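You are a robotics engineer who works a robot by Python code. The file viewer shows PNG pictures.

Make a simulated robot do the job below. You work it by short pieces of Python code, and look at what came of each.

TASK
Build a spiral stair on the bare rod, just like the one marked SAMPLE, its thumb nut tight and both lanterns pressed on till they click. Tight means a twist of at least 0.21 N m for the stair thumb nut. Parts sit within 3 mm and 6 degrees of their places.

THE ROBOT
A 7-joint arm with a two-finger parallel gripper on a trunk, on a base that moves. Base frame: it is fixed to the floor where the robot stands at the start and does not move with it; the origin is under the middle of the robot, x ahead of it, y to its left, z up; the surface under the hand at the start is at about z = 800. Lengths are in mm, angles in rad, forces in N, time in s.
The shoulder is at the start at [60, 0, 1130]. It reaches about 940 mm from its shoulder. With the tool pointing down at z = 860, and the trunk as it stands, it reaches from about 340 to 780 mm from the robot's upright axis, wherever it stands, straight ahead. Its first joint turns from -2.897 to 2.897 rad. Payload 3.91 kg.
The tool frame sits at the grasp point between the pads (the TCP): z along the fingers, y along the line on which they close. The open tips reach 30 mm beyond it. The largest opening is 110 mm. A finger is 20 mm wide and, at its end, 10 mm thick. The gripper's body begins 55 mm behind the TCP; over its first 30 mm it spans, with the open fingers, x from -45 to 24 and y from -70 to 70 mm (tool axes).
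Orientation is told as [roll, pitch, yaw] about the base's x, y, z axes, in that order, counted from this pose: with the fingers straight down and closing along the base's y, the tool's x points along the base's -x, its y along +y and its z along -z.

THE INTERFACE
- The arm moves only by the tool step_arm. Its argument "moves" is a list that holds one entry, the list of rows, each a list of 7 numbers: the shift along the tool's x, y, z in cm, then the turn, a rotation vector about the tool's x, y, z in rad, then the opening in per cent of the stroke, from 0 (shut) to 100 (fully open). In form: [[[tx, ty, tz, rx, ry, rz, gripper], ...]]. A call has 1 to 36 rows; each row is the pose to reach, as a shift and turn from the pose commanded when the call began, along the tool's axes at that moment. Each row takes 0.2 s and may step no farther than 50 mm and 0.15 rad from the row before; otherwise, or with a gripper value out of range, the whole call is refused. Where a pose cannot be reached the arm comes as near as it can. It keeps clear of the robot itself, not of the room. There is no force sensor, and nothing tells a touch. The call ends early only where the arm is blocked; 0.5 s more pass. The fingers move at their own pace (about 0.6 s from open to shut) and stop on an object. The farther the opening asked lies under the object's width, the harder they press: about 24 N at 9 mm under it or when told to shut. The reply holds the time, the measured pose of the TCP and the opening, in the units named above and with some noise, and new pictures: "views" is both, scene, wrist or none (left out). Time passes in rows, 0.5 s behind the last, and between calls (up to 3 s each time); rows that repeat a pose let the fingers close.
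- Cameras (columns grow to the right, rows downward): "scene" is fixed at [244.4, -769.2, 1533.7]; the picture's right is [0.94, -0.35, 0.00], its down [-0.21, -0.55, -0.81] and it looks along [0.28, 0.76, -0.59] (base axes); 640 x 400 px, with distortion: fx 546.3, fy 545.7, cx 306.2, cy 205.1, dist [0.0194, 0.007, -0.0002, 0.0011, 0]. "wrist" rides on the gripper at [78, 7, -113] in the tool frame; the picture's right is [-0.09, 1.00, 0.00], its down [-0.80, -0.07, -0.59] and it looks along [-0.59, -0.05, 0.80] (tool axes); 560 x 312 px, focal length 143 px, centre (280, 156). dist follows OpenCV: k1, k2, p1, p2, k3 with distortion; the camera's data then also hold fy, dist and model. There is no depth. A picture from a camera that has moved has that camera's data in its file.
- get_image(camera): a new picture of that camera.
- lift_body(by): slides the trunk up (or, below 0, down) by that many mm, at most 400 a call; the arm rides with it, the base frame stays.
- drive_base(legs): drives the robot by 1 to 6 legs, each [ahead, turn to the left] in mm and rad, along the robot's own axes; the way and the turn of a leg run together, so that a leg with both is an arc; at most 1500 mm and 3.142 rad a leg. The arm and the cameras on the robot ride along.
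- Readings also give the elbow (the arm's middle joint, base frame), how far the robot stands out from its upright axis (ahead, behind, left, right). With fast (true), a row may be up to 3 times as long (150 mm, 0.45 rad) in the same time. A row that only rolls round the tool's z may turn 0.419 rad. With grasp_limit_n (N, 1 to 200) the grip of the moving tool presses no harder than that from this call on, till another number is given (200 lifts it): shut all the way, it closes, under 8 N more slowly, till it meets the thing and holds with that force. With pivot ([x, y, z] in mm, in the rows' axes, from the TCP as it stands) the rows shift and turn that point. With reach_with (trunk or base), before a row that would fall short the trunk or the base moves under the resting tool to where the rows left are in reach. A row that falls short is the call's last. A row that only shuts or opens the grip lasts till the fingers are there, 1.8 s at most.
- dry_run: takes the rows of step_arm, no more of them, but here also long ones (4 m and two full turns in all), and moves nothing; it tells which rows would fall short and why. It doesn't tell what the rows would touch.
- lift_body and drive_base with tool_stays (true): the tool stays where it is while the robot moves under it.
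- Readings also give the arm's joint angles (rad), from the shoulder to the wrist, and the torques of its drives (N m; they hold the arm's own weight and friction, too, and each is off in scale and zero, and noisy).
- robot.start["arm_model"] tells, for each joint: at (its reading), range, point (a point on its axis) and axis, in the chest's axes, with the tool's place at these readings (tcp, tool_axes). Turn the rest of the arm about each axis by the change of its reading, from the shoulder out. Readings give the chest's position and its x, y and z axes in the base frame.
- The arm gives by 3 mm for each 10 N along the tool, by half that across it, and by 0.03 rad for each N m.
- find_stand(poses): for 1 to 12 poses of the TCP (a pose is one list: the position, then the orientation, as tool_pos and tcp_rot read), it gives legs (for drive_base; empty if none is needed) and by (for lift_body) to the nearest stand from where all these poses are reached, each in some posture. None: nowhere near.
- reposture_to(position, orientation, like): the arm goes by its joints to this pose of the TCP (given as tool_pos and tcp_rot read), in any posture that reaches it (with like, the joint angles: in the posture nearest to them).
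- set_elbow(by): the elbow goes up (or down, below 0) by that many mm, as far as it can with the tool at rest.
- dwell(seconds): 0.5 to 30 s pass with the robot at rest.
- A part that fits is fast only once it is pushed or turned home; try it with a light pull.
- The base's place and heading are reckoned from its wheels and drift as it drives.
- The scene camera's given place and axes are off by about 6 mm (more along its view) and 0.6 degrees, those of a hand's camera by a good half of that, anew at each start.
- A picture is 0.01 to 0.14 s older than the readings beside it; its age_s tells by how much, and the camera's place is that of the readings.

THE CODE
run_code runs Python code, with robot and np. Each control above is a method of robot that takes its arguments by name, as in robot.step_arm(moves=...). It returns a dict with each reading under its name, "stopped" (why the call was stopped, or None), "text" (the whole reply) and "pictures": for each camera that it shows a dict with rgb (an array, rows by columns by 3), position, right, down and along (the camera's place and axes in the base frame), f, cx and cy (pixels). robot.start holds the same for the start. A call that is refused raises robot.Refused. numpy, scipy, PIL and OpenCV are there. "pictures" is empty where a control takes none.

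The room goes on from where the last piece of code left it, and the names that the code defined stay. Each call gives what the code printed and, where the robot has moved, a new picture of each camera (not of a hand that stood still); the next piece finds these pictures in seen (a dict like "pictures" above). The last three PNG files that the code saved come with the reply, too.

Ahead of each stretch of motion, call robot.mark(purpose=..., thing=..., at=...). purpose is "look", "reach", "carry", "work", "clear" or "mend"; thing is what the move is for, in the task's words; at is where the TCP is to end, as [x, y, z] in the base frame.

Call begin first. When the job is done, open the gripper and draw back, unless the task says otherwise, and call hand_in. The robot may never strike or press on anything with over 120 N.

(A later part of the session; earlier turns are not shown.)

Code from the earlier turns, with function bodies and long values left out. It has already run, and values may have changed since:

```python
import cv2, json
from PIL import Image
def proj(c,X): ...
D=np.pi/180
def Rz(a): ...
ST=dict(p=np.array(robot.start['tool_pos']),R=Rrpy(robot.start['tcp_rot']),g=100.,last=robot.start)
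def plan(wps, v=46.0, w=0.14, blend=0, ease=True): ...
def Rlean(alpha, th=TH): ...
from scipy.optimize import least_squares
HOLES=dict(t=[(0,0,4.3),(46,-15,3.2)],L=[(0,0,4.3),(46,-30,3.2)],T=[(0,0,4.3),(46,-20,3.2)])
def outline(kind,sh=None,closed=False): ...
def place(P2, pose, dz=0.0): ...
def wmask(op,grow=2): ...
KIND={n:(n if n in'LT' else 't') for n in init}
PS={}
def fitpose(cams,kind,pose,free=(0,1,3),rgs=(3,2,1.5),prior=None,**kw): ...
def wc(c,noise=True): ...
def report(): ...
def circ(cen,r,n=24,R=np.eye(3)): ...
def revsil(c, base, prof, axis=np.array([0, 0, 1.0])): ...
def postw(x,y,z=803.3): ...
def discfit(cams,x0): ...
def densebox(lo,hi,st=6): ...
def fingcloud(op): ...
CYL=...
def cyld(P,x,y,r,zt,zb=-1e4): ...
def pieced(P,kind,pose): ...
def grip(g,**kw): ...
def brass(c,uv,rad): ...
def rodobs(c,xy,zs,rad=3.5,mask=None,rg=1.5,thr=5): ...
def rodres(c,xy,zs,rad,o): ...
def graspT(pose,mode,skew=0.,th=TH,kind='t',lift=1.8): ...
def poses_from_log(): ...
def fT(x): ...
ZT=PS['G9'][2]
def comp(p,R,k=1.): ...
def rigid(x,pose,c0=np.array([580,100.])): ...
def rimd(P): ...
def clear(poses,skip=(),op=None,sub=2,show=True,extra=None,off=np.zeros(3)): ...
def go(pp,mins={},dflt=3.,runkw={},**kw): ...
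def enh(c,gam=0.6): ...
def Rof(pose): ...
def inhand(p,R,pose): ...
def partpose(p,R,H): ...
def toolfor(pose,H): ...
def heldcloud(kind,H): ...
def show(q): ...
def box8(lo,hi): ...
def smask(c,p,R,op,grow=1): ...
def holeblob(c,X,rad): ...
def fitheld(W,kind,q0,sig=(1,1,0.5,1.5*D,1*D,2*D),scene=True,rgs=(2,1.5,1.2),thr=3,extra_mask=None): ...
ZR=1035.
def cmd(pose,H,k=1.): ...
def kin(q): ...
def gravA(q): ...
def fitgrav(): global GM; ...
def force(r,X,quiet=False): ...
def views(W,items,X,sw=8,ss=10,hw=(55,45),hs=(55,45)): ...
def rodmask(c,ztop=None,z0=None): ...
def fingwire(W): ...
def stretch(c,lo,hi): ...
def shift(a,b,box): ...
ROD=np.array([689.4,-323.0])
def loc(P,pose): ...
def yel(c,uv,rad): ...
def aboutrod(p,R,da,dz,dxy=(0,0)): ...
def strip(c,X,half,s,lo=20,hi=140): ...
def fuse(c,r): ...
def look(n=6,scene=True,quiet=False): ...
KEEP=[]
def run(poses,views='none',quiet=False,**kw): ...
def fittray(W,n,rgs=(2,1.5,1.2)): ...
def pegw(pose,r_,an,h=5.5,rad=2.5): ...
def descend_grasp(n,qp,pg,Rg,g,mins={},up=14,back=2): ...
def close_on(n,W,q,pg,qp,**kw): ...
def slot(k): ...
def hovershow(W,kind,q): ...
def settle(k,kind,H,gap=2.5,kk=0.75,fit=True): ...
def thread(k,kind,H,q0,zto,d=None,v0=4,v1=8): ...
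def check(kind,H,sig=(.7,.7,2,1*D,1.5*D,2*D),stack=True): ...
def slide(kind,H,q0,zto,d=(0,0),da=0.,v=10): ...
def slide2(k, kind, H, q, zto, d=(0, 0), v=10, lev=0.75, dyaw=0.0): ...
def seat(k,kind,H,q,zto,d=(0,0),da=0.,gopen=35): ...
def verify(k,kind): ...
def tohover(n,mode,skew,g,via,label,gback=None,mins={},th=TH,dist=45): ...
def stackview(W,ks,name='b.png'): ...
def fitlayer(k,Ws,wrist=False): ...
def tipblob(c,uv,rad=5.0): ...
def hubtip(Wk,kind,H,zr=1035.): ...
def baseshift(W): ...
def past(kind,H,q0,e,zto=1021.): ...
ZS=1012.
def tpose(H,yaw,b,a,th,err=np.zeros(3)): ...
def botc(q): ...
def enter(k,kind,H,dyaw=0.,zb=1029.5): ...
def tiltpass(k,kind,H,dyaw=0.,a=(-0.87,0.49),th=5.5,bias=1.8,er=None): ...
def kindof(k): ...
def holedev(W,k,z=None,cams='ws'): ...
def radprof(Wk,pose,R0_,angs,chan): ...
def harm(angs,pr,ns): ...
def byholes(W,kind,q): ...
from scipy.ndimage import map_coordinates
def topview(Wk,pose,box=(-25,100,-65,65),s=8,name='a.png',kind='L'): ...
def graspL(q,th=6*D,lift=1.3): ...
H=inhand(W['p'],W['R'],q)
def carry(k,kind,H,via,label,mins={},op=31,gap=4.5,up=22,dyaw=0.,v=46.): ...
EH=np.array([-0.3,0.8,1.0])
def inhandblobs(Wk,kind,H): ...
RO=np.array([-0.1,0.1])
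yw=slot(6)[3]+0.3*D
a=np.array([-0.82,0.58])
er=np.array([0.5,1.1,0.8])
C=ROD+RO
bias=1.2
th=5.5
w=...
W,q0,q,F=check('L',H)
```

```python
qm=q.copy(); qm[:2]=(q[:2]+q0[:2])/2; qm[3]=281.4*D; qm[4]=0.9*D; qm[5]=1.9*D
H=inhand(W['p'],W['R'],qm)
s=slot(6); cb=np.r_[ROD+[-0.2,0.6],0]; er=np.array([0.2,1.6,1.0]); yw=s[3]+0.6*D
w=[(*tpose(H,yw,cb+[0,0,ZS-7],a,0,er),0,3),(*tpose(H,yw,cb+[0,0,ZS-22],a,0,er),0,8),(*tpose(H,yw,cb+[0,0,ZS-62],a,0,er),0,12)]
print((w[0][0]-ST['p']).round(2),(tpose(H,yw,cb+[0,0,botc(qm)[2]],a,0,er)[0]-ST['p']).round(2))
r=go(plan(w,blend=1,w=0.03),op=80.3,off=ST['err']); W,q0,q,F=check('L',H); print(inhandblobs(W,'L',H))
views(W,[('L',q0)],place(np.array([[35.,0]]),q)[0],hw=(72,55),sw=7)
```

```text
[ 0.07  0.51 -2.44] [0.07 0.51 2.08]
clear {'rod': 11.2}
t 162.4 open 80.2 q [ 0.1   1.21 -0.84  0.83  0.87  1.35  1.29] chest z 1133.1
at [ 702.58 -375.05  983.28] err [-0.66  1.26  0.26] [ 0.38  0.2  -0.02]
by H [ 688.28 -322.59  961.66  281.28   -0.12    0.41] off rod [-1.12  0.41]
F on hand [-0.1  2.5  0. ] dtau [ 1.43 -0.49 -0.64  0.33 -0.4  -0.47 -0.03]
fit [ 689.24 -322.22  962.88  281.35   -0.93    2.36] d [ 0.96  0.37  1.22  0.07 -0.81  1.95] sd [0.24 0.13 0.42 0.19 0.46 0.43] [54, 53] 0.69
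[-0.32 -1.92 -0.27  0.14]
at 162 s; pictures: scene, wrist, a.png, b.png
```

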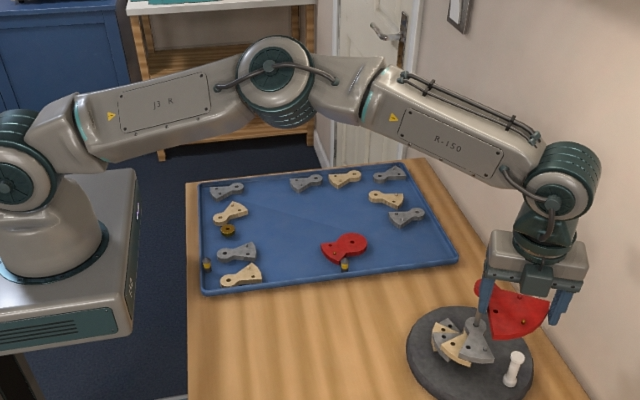

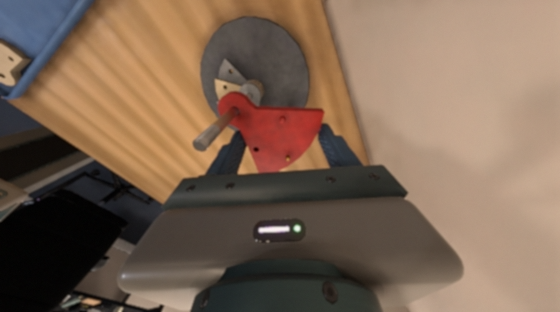

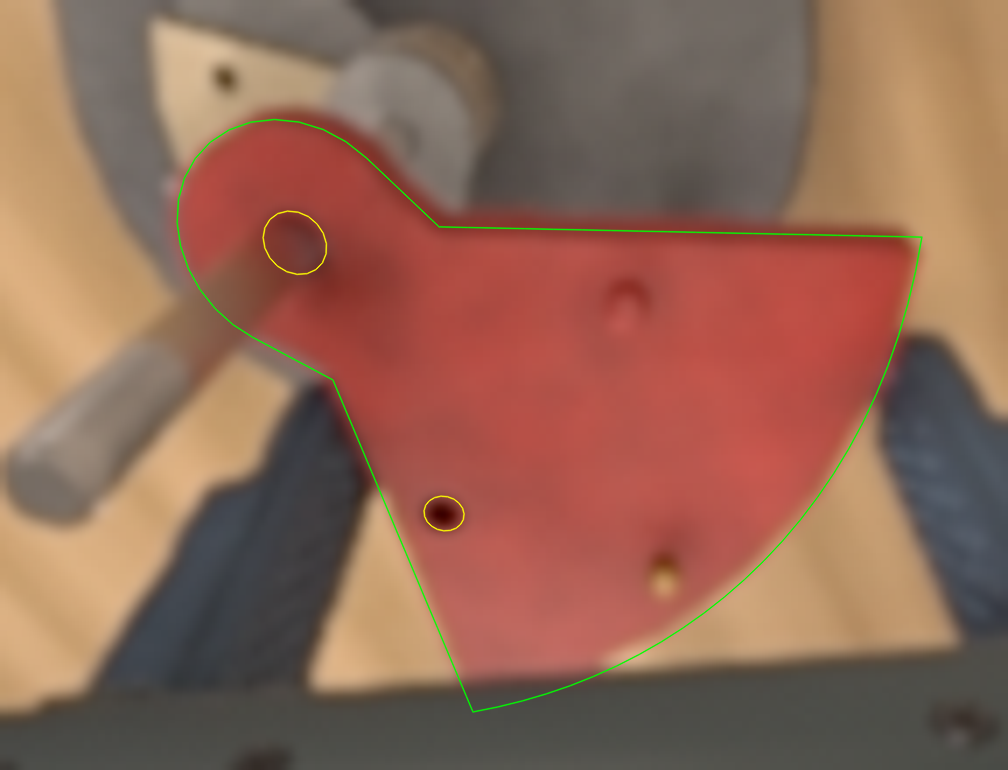

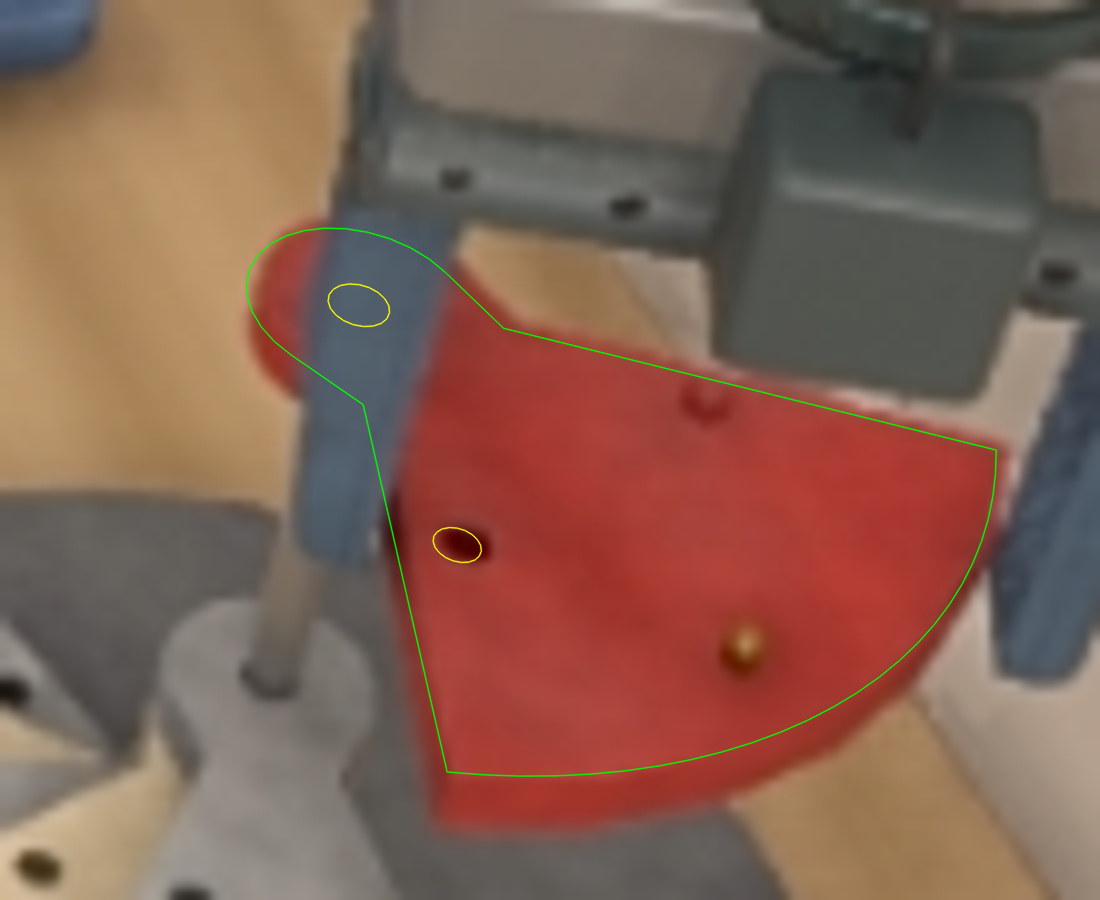

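```python
dz=slot(6)[2]+8.5-962.0
r=go(plan([(ST['p']+[0.2,0.1,dz],ST['R'],0,13)],blend=1),op=80.3,off=ST['err'],mins={'t5':1,'post':1}); W,q0,q,F=check('L',H); print(inhandblobs(W,'L',H))
holedev(W,6,q0[2]); holedev(W,5,slot(5)[2]-0.5,'s')
views(W,[('L',q0),circ(np.r_[CYL['post'][:2],880],10)],place(np.array([[35.,0]]),q)[0],hw=(72,55),sw=7)
```

```text
clear {'t5': 9.9, 'rod': 10.8, 't4': 16.5, 'post': 17.2}
t 163.9 open 80.1 q [ 0.11  1.29 -0.8   0.86  0.89  1.25  1.27] chest z 1133.0
at [ 702.7  -374.62  920.05] err [-0.74  1.6  -0.78] [0.32 0.24 0.03]
by H [ 688.35 -322.19  898.37  281.33   -0.17    0.36] off rod [-1.05  0.81]
F on hand [ 0.3  1.2 -1.1] dtau [ 0.39 -1.26 -0.52  0.18 -0.21 -0.29 -0.06]
fit [ 688.19 -322.16  898.59  280.36    2.83    2.1 ] d [-0.16  0.03  0.22 -0.97  3.    1.75] sd [0.29 0.16 0.64 0.19 0.54 0.61] [78, 22] 0.62
[ 0.64 -1.58 -0.3  -0.03]
hole 6 dev,r (wrist; scene) [-1.25 45.36  0.39 46.68]
hole 5 dev,r (wrist; scene) [ 1.19 46.47]
at 164 s; pictures: scene, wrist, a.png, b.png
```

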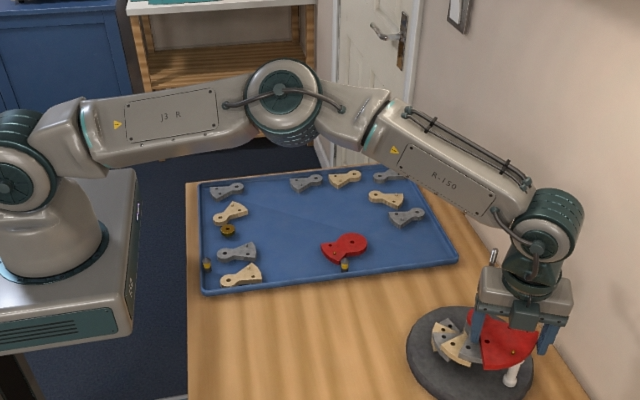

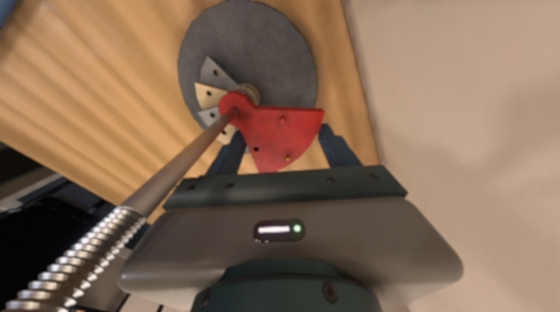

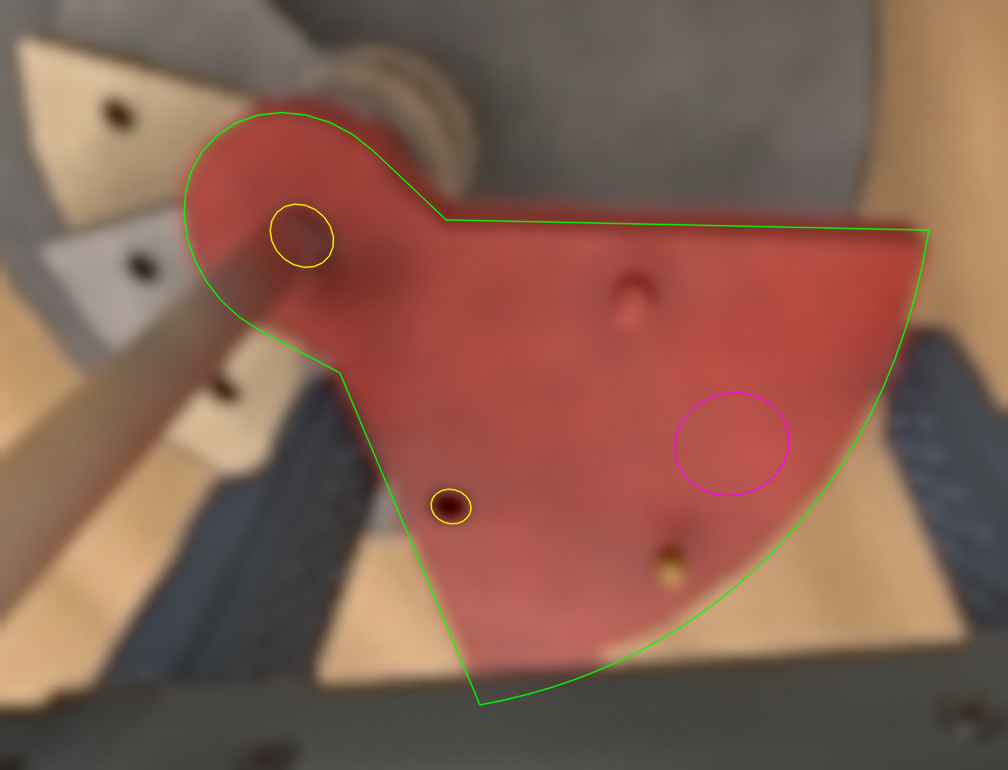

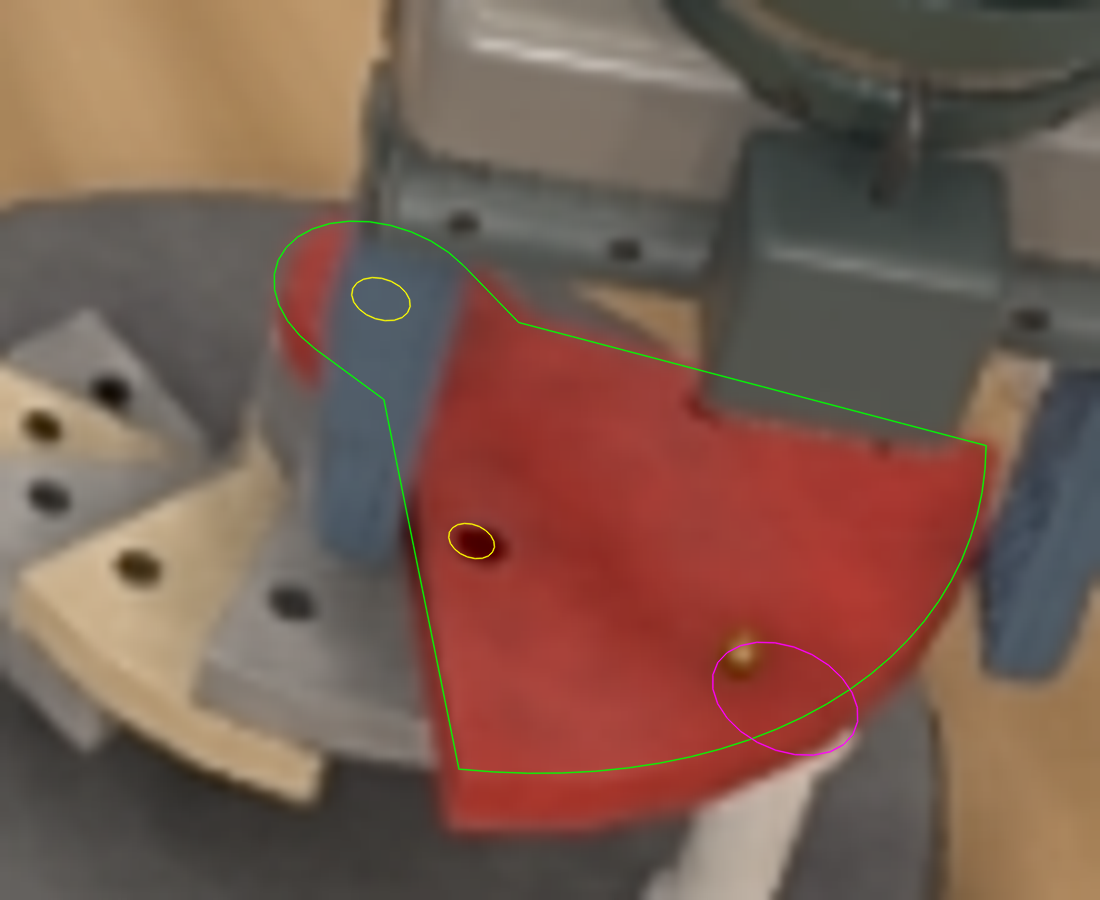

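```python
WTH=W
qs=q0.copy(); qs[2]=898.8
W,q=seat(6,'L',H,qs,slot(6)[2]-0.3,da=0.6*D,gopen=82)
holedev(W,6);
```

```text
t 164.9 open 80.1 q [ 0.11  1.29 -0.79  0.86  0.89  1.24  1.26] chest z 1133.2
at [ 703.26 -374.54  915.62] err [-0.73  1.52  2.6 ] [ 0.33 -0.14  0.01]
by H [ 688.52 -322.26  893.87  281.91    0.21    0.3 ]
F on hand [ 0.7 -0.1  4.8] dtau [ 0.33  3.15  0.7   1.46 -0.26 -0.13 -0.05]
t 165.5 open 90.3 q [ 0.1   1.29 -0.8   0.87  0.89  1.23  1.26] chest z 1133.0
at [ 702.88 -374.95  912.52] err [-1.12  1.12 -0.5 ] [-0.16 -0.01 -0.07]
fit [ 688.76 -322.59  891.98  280.79    1.96    1.71] d [-0.64  0.41 -0.32  0.09  1.96  2.71] sd [0.28 0.15 0.67 0.21 0.6  0.63] [69, 25] 0.64
SEAT: hub dz 0.68 hole dz -1.29 dyaw 0.09
hole 6 dev,r (wrist; scene) [-0.8  45.73  0.31 46.15]
at 165 s; pictures: scene, wrist, a.png, b.png
```

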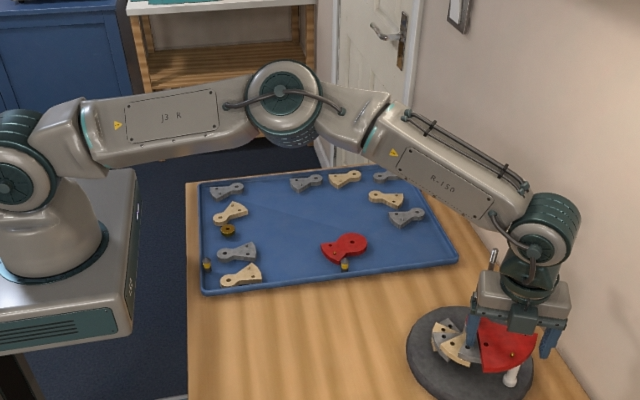

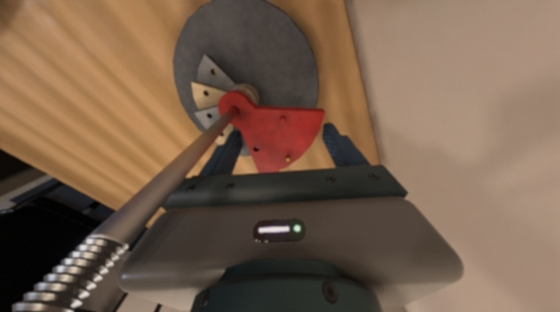

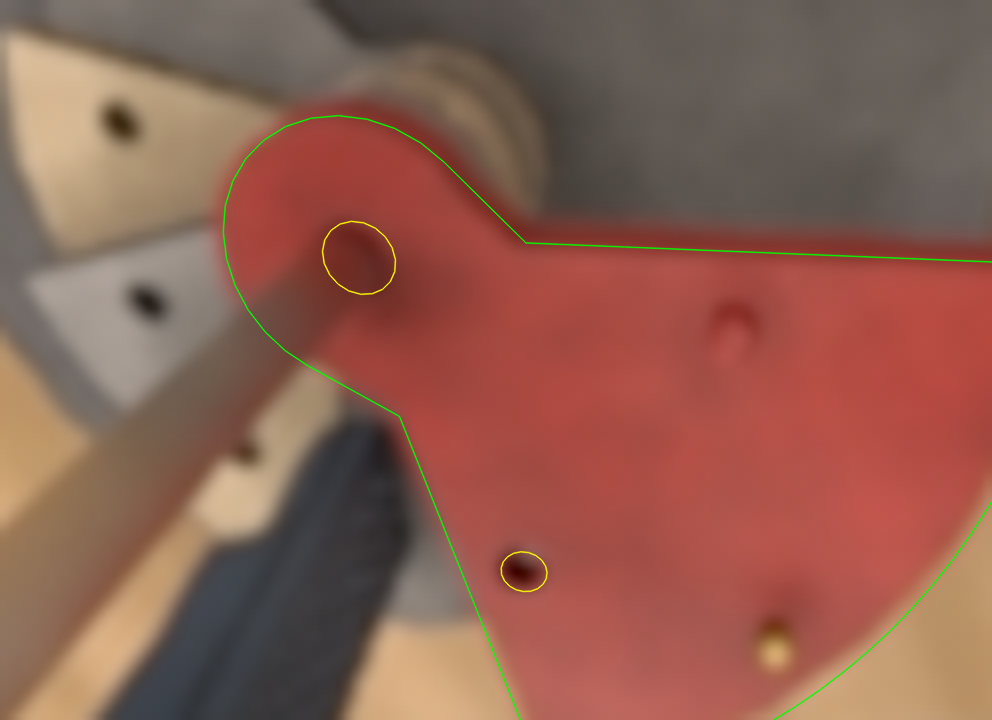

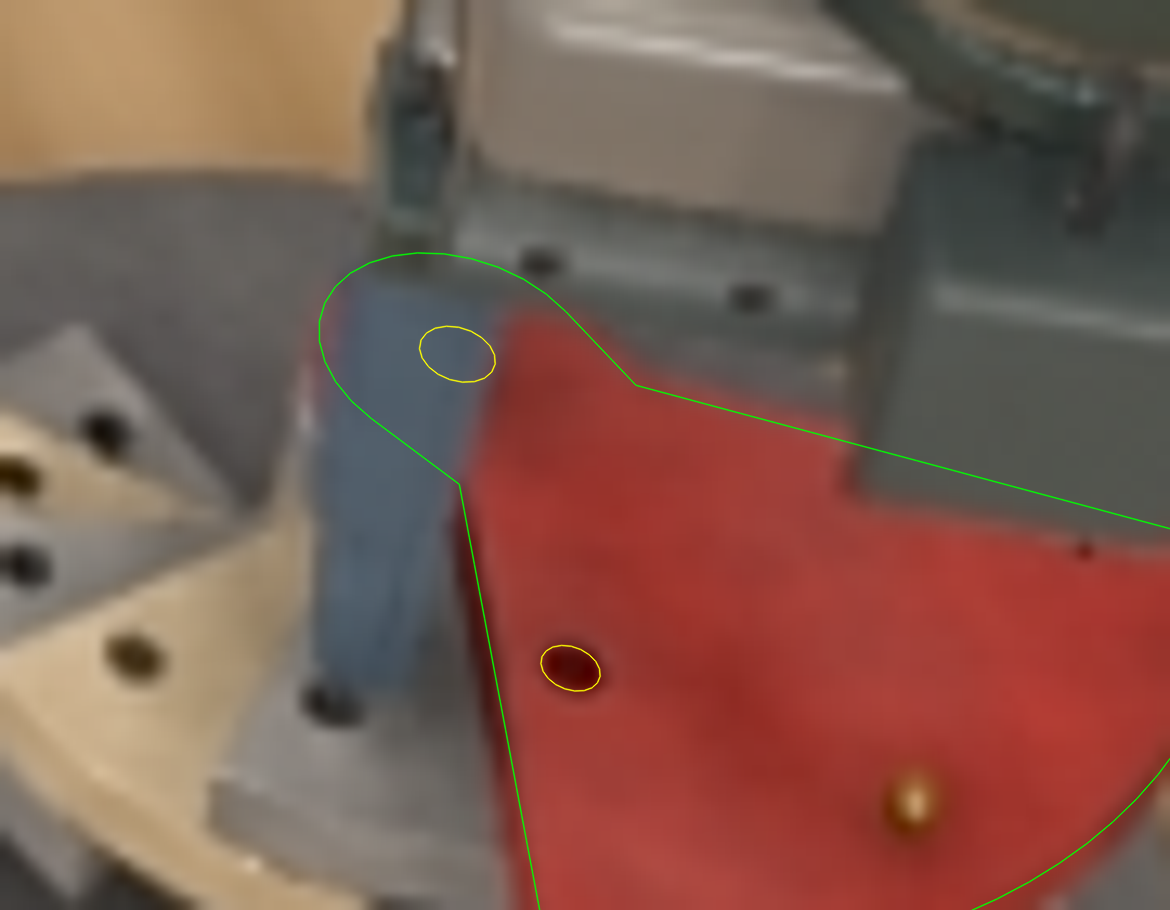

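```python
PS['sL']=slot(6); KIND['sL']='L'; CYL['pinL']=(*place(np.array([[74*np.cos(-6*D),74*np.sin(-6*D)]]),slot(6))[0,:2],3,900)
robot.mark(purpose='clear',thing='red landing',at=list(map(float,ST['p']-45*ST['R'][:,2])))
W,qp=tohover('G11','Bk',-7.5,38,[([600,-375,1000],Rlean(-105,8*D),70),([520,-180,1000],Rlean(-65,18*D),55),([480,220,920],Rlean(-10,38*D),38)],'seventh layer tread (grey)',mins={'post':1})
q6,dev=fitlayer(6,[W]); stackview(W,[5,6]); holedev(W,6,cams='s'); holedev(W,5,slot(5)[2]-.3,cams='s');
```

```text
clear {'sL': 2.6, 't5': 5.1, 't4': 11.1, 'rod': 11.4, 'post': 19.2}
t 170.4 open 41.2 q [-0.78  1.04 -0.18  1.5   0.52  1.33  0.22] chest z 1129.4
at [477.98 267.44 873.32] err [ 0.31 -0.23 -0.75] [ 0.03 -0.16  0.11]
G11 [458.91 268.24 815.59 185.82] moved [-0.8  -0.58  0.    2.02] 0.09 31
layer 6 hub off [0.91 0.78] dyaw 1.17 peg r 46.04 peg dev 2.67 0.27 72
scene: layer 6 dz 1.26 dyaw 1.14 0.26 71
hole 6 dev,r (wrist; scene) [ 0.34 46.16]
hole 5 dev,r (wrist; scene) [ 0.25 46.94]
at 170 s; pictures: scene, wrist, a.png, b.png
```

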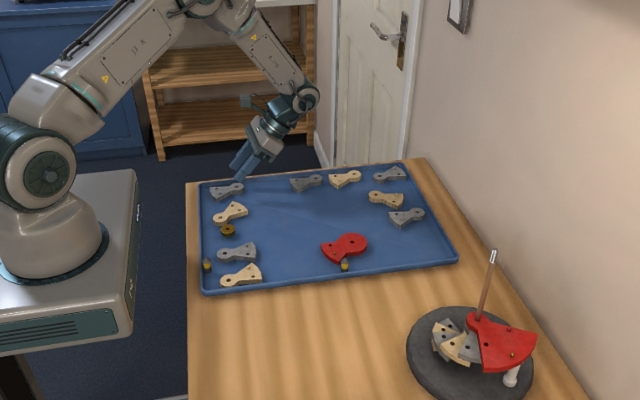

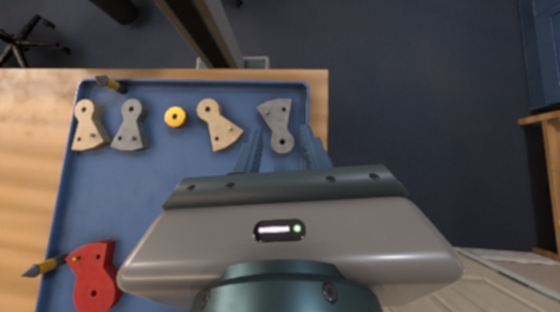

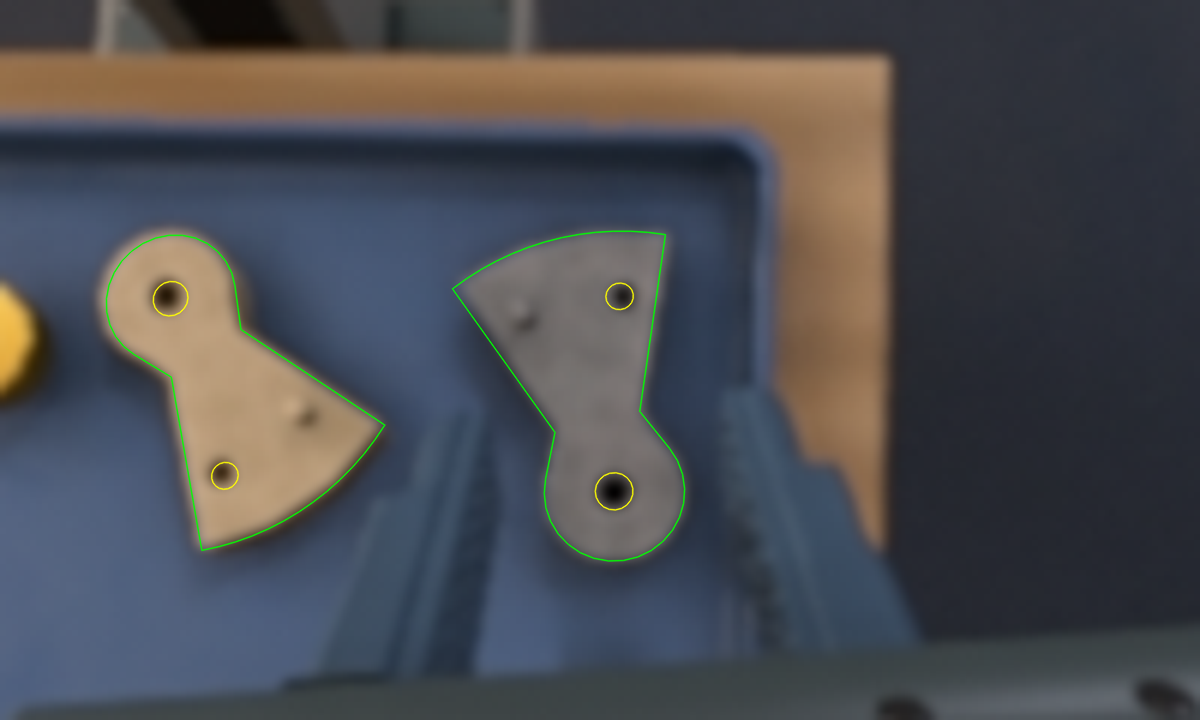

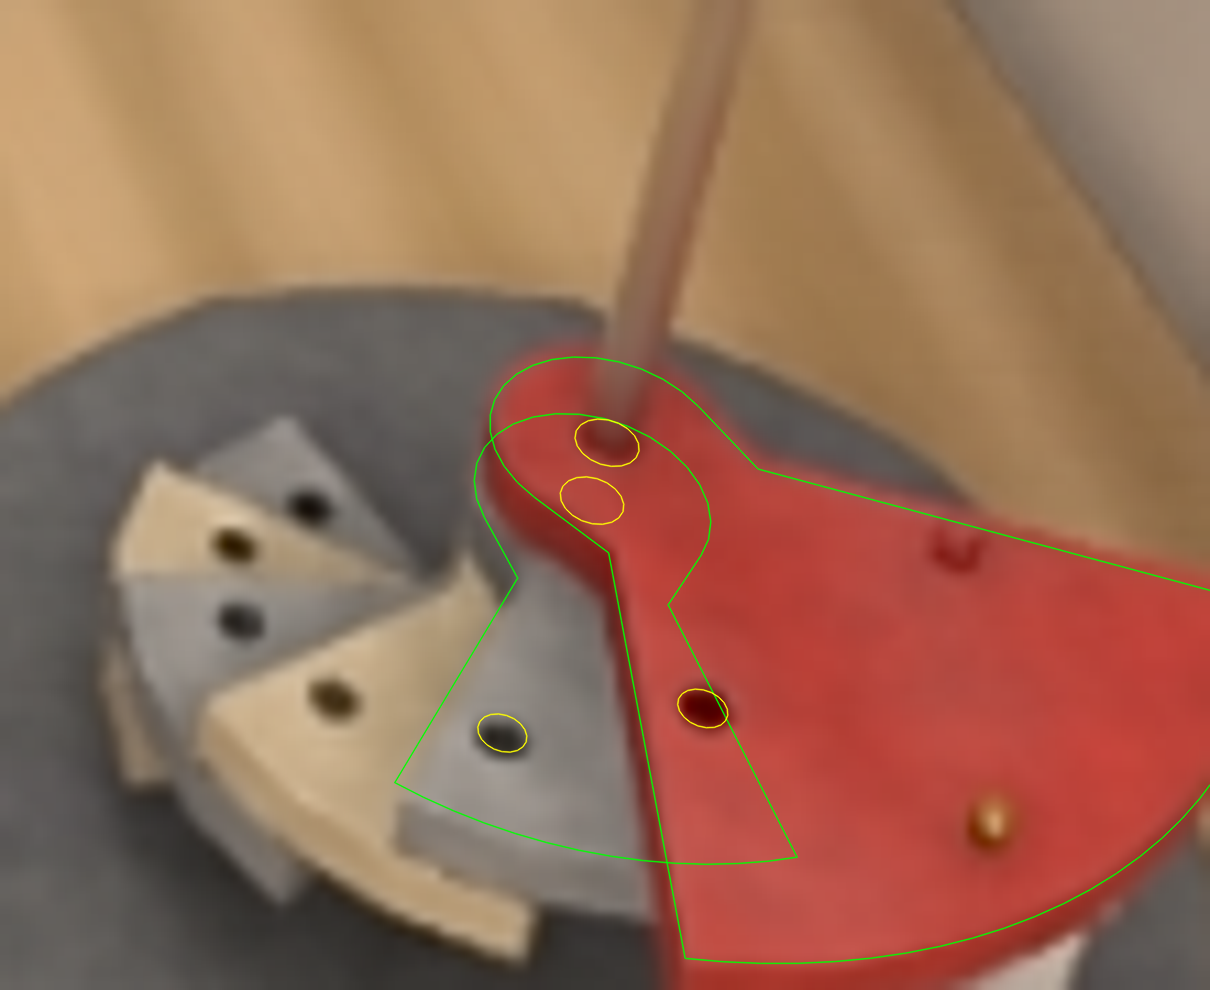

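```python
qh=byholes(W,'t',qp); qp=(qp+qh)/2; qp[3]%=2*np.pi
pg,Rg=graspT(qp,'Bk',-7.5,lift=1.5)
def finview(W,qp,pg,Rg,g,name='a.png',box=(-45,75,-50,50),s=9,kind='t'):
    c=wc(W); X,Y=np.meshgrid(np.arange(box[0],box[1],1/s),np.arange(box[3],box[2],-1/s)); uv=proj(c,place(np.c_[X.ravel(),Y.ravel()],qp))
    im=np.stack([map_coordinates(c['rgb'][...,i],[uv[:,1]-.5,uv[:,0]-.5],order=3) for i in range(3)],1).reshape(*X.shape,3); im=np.ascontiguousarray(np.clip(255*(im.clip(0)/255)**0.7,0,255).astype(np.uint8))
    tp=lambda P:np.round(np.c_[(P[:,0]-box[0])*s,(box[3]-P[:,1])*s]*16).astype(np.int32)
    cv2.polylines(im,[tp(outline(kind,closed=True)[0])],True,(0,255,0),1,cv2.LINE_AA,4)
    F=fingcloud(1.1*g)@Rg.T+pg; F=F[F[:,2]<ZT+0.5]; F=(F-qp[:3])@Rz(qp[3]); yy=(F@Rz(qp[3]).T+qp[:3]-pg)@Rg[:,1]
    for m in(yy>0,yy<0): cv2.polylines(im,[cv2.convexHull(tp(F[m]))],True,(255,0,255),1,cv2.LINE_AA,4)
    Image.fromarray(im).save(name)
finview(W,qp,pg,Rg,32)
sv=dict(ST); ST.update(p=pg+[0,0,20],R=Rg,g=32); PS['G11']=qp; clear([(pg,Rg,32)]); ST.update(sv)
```

```text
by holes [458.91 268.26 815.59] 184.69 r 45.96
clear {'floor': 1.5, 'G11': 1.7, 'rim': 2.1}
at 170 s; pictures: a.png
```

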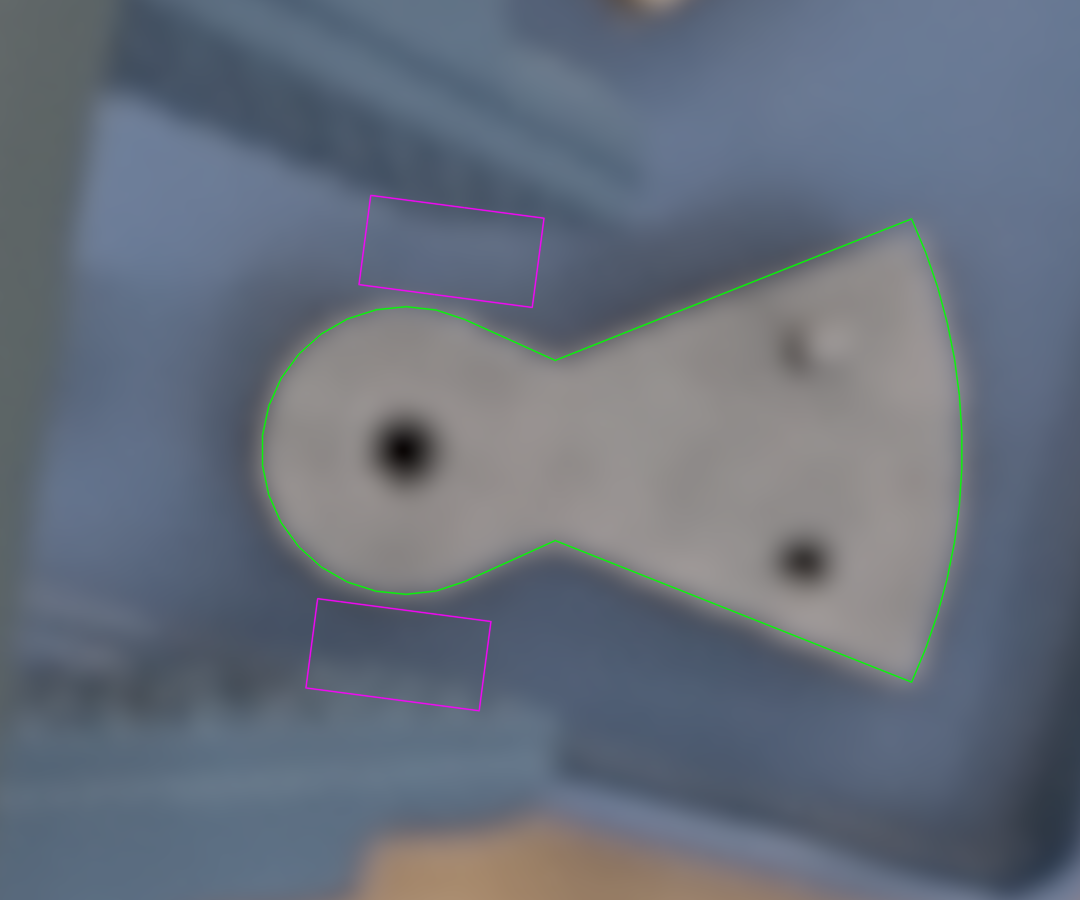

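```python
def tight_grasp(n,mode,skew,g=32,lift=1.5,side=0.,gf=None):
    gf=gf or (lambda q:graspT(q,mode,skew,lift=lift))
    pg,Rg=gf(PS[n]); pg=pg+side*Rg[:,1]; pc,Rc=comp(pg,Rg,1.)
    r=go(plan([(pc+[0,0,13],Rc,g,16)],blend=0.8),{n:0.5,'rim':0.8},off=ST['err']); W=look(); q=fittray(W,n); qh=byholes(W,KIND[n],q); q[:2]=(q[:2]+qh[:2])/2; q[3]=(q[3]+qh[3])/2; PS[n]=q
    pg,_=gf(q); pg=pg+side*Rg[:,1]; d=pg-W['p']; print('corr',d.round(2))
    pc=ST['p']+d
    r=go(plan([(pc+[0,0,10.5],Rc,g,3),(pc,Rc,g,6)],blend=0.6),{'floor':0.8,n:0.3,'rim':0.8},off=ST['err']); W=look(); print('off target',(W['p']-pg).round(2)); force(r,pg)
    q2=fittray(W,n); return W,q2,pg,q
W,q,pg,qp=tight_grasp('G11','Bk',-7.5,32,side=0.2*np.sign(Rg[1,1])*-1)
views(W,[('t',q)],place(np.array([[20.,0]]),q)[0],hw=(62,45))
```

```text
clear {'G11': 2.9, 'rim': 4.9, 'floor': 14.5}
t 172.1 open 35.5 q [-0.8   1.09 -0.19  1.49  0.53  1.3   0.18] chest z 1128.9
at [470.93 267.93 848.18] err [-0.3   0.15  0.36] [ 0.06 -0.13  0.1 ]
G11 [458.53 267.73 815.59 183.51] moved [-0.38 -0.52  0.   -1.75] 0.22 27
by holes [458.6  267.98 815.59] 184.58 r 46.15
corr [  0.25  -1.04 -14.11]
clear {'G11': 1.3, 'floor': 1.5, 'rim': 3.0}
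t 173.3 open 35.5 q [-0.79  1.12 -0.19  1.48  0.53  1.29  0.18] chest z 1128.9
at [471.69 267.14 833.86] err [0.21 0.4  0.14] [ 0.11 -0.12  0.03]
off target [ 0.51  0.25 -0.21]
F on hand [ 0.   0.3 -0.1] dtau [ 0.34  0.1  -0.02  0.13  0.03  0.04 -0.03]
G11 [459.14 267.69 815.59 184.97] moved [ 0.57 -0.16  0.    0.92] 0.17 24
at 173 s; pictures: scene, wrist, a.png, b.png
```

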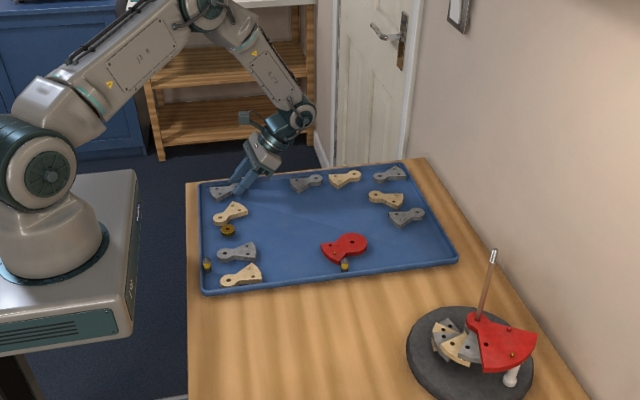

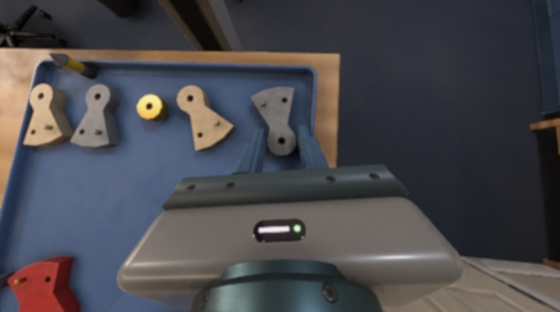

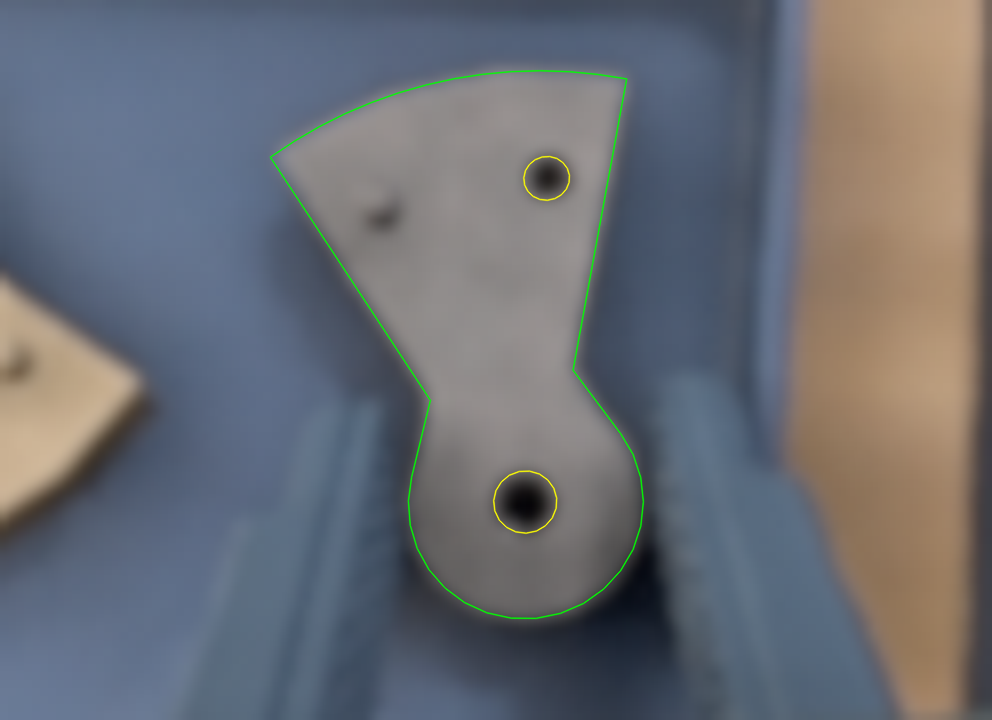

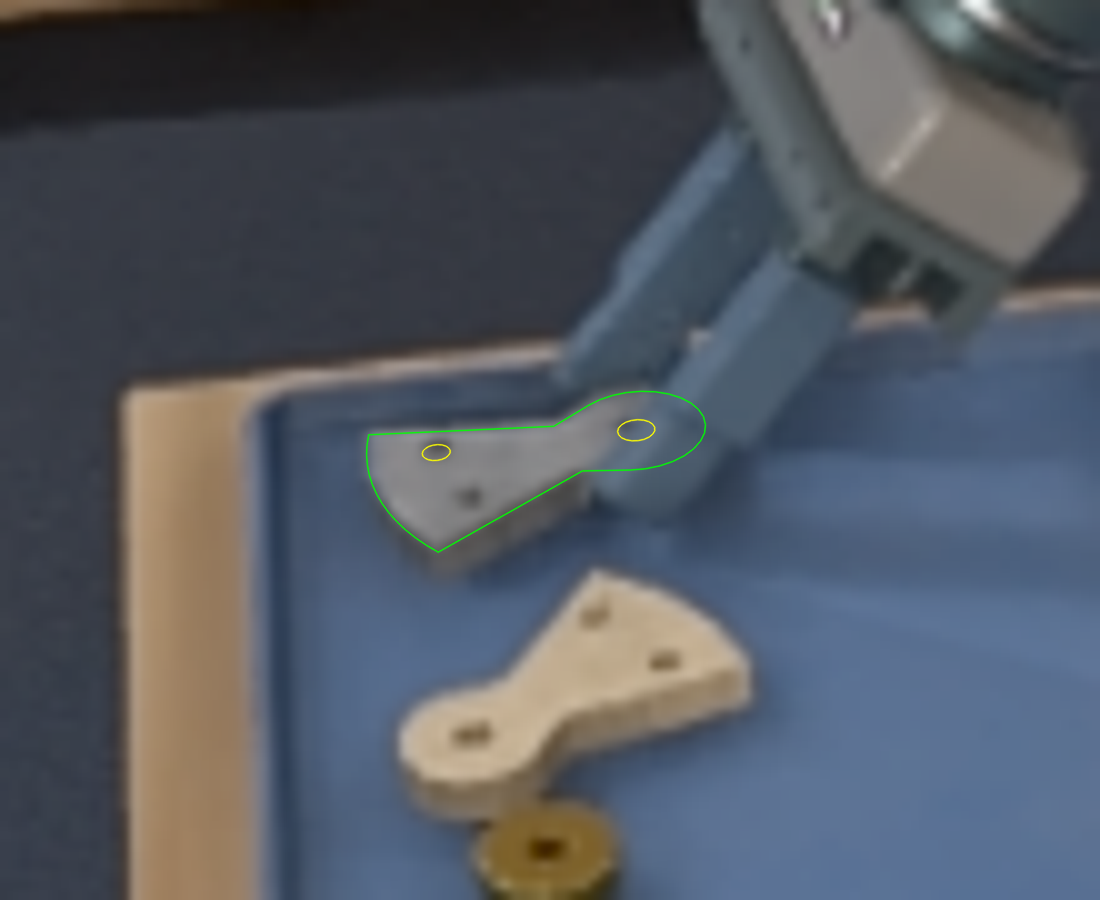

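```python
W,q,H=close_on('G11',W,q,pg,qp); qh=byholes(W,'t',q[:4]); H=inhand(W['p'],W['R'],np.r_[(q[:2]+qh[:2])/2,ZT,qh[3]%(2*np.pi)*0.6+q[3]*0.4])
assert 29<W['op']<32
PS.pop('G11'); RO=np.array([0.1,0.3]); EH=np.array([-0.1,1.2,2.0])
W,q0=carry(7,'t',H,[([520,160,950],Rlean(35),0),([620,-200,1078],Rlean(122),0)],'seventh layer tread (grey)',op=30.3,dyaw=0.3*D)
q,obs=fitheld(W,'t',q0,sig=(1,1,0.7,2.5*D,1.5*D,3*D)); print('off rod H',(q0[:2]-ROD).round(2),'fit',(q[:2]-ROD).round(2),inhandblobs(W,'t',H)); hovershow(W,'t',q)
```

```text
centre by [-0.02 -0.41  0.21]
t 173.9 open 30.7 q [-0.79  1.12 -0.19  1.48  0.53  1.28  0.18] chest z 1128.9
at [470.88 266.27 834.01] err [-0.58 -0.06  0.08] [ 0.08 -0.15  0.1 ]
fit [458.25 266.71 815.62 184.97  -0.01  -0.07] d [-0.89 -0.98  0.04  0.01 -0.01 -0.07] sd [0.2  0.21 0.2  0.95 0.2  0.19] [19] 0.45
H [-2.94 -0.08 22.15] corner z 805.03
by holes [458.33 266.7  815.62] 184.24 r 46.28
held-rod 20.0 rows 24
clear {'floor': 4.4, 'rim': 6.2, 'rod': 11.2}
t 179.1 open 30.7 q [ 0.18  0.57 -0.1   1.76 -0.9   0.18 -2.  ] chest z 1129.5
at [ 680.23 -315.35 1067.17] err [ 0.21  0.37 -0.75] [ 0.26  0.07 -0.06]
by H [ 689.78 -323.46 1048.7   325.94    0.18    0.21]
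fit [ 691.42 -323.75 1048.75  328.53   -1.17    2.74] d [ 1.64 -0.29  0.05  2.59 -1.34  2.53] sd [0.35 0.22 0.42 0.65 0.52 0.61] [18, 49] 0.67
off rod H [ 0.38 -0.46] fit [ 2.02 -0.75] [-0.18 -1.08  0.38 -0.33]
at 179 s; pictures: scene, wrist, c.png, a.png, b.png
```

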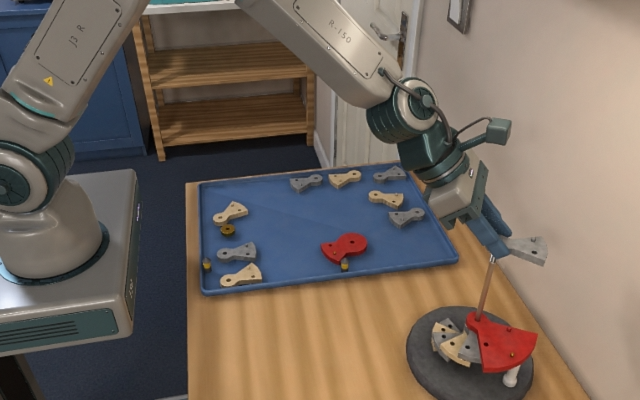

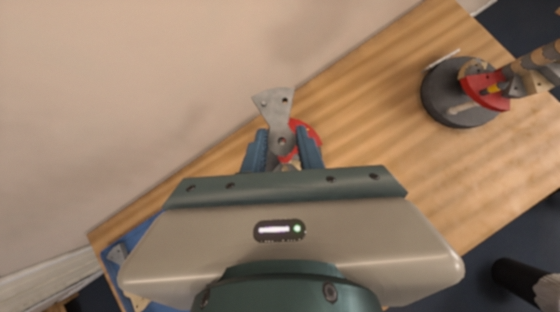

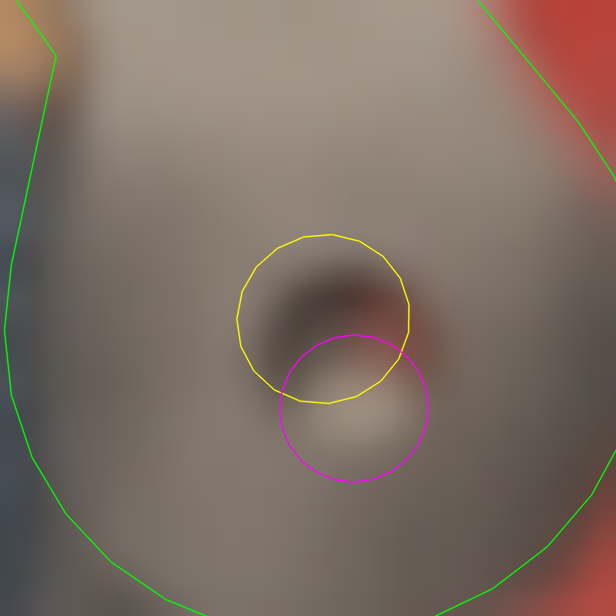

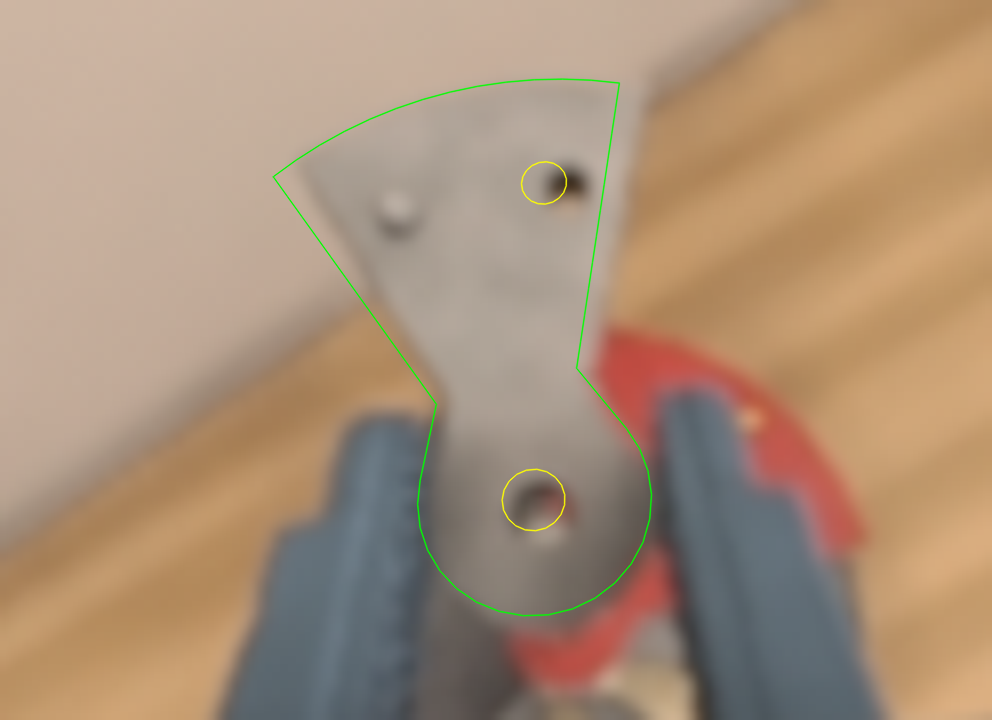

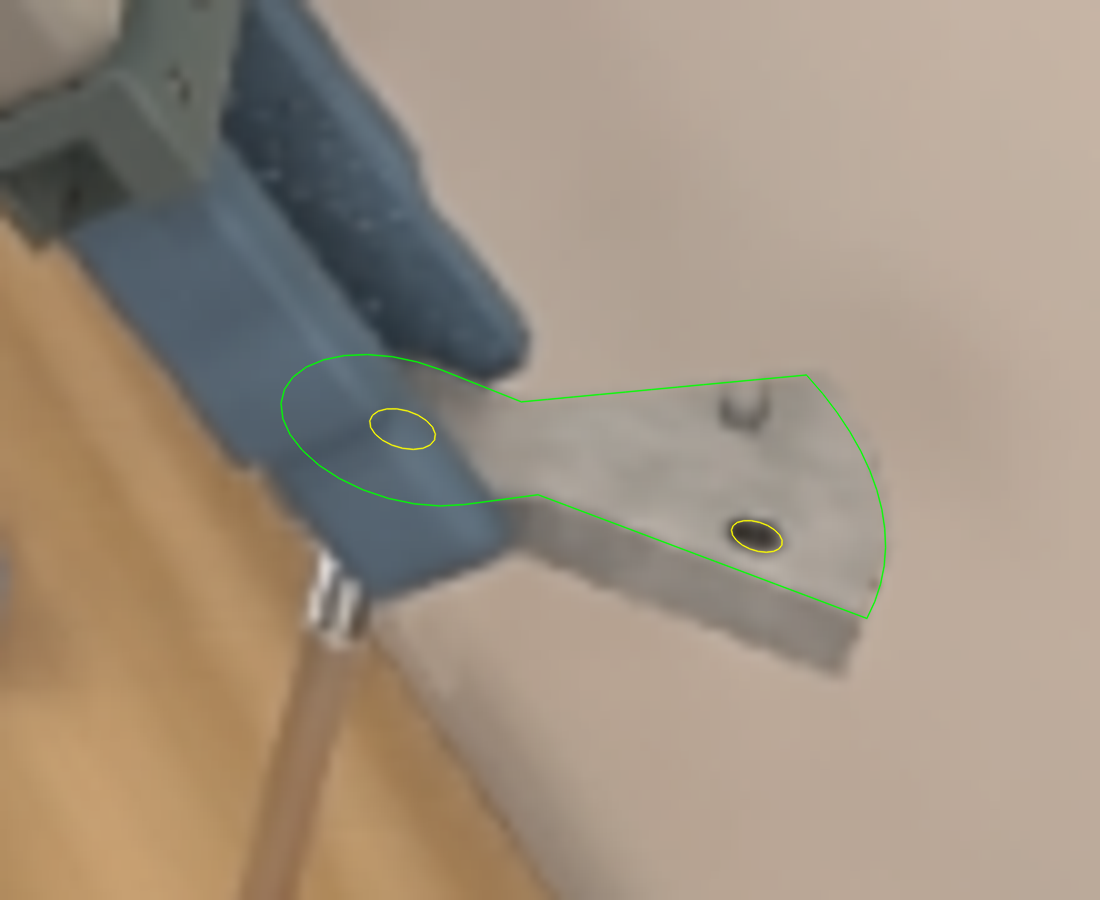

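```python
def holetri(W,kind,H):
    q=partpose(W['p'],W['R'],H); r_,an,_=HOLES[kind][1]; X=place(np.array([[r_*np.cos(an*D),r_*np.sin(an*D)]]),q)[0]
    cw,cs=wc(W),wc(W['scene']); uw=holeblob(cw,X,4); us=holeblob(cs,X,3.2)
    s=least_squares(lambda d:np.r_[(proj(cw,X+d)[0]-uw)/0.3,(proj(cs,X+d)[0]-us)/0.5],np.zeros(3)); d=s.x; u=(X-q[:3])/r_; t=np.cross([0,0,1],u)
    print('hole off by H: radial %.2f, turn %.2f deg, droop %.2f deg'%(d@u,d@t/r_/D,-d[2]/r_/D),s.fun.round(1)); return d
holetri(W,'t',H); hovershow(W,'t',q0)
```

```text
hole off by H: radial 0.31, turn -0.44 deg, droop -0.71 deg [-0.2 -0.6 -1.1  0.4]
at 179 s; pictures: c.png, a.png, b.png
```

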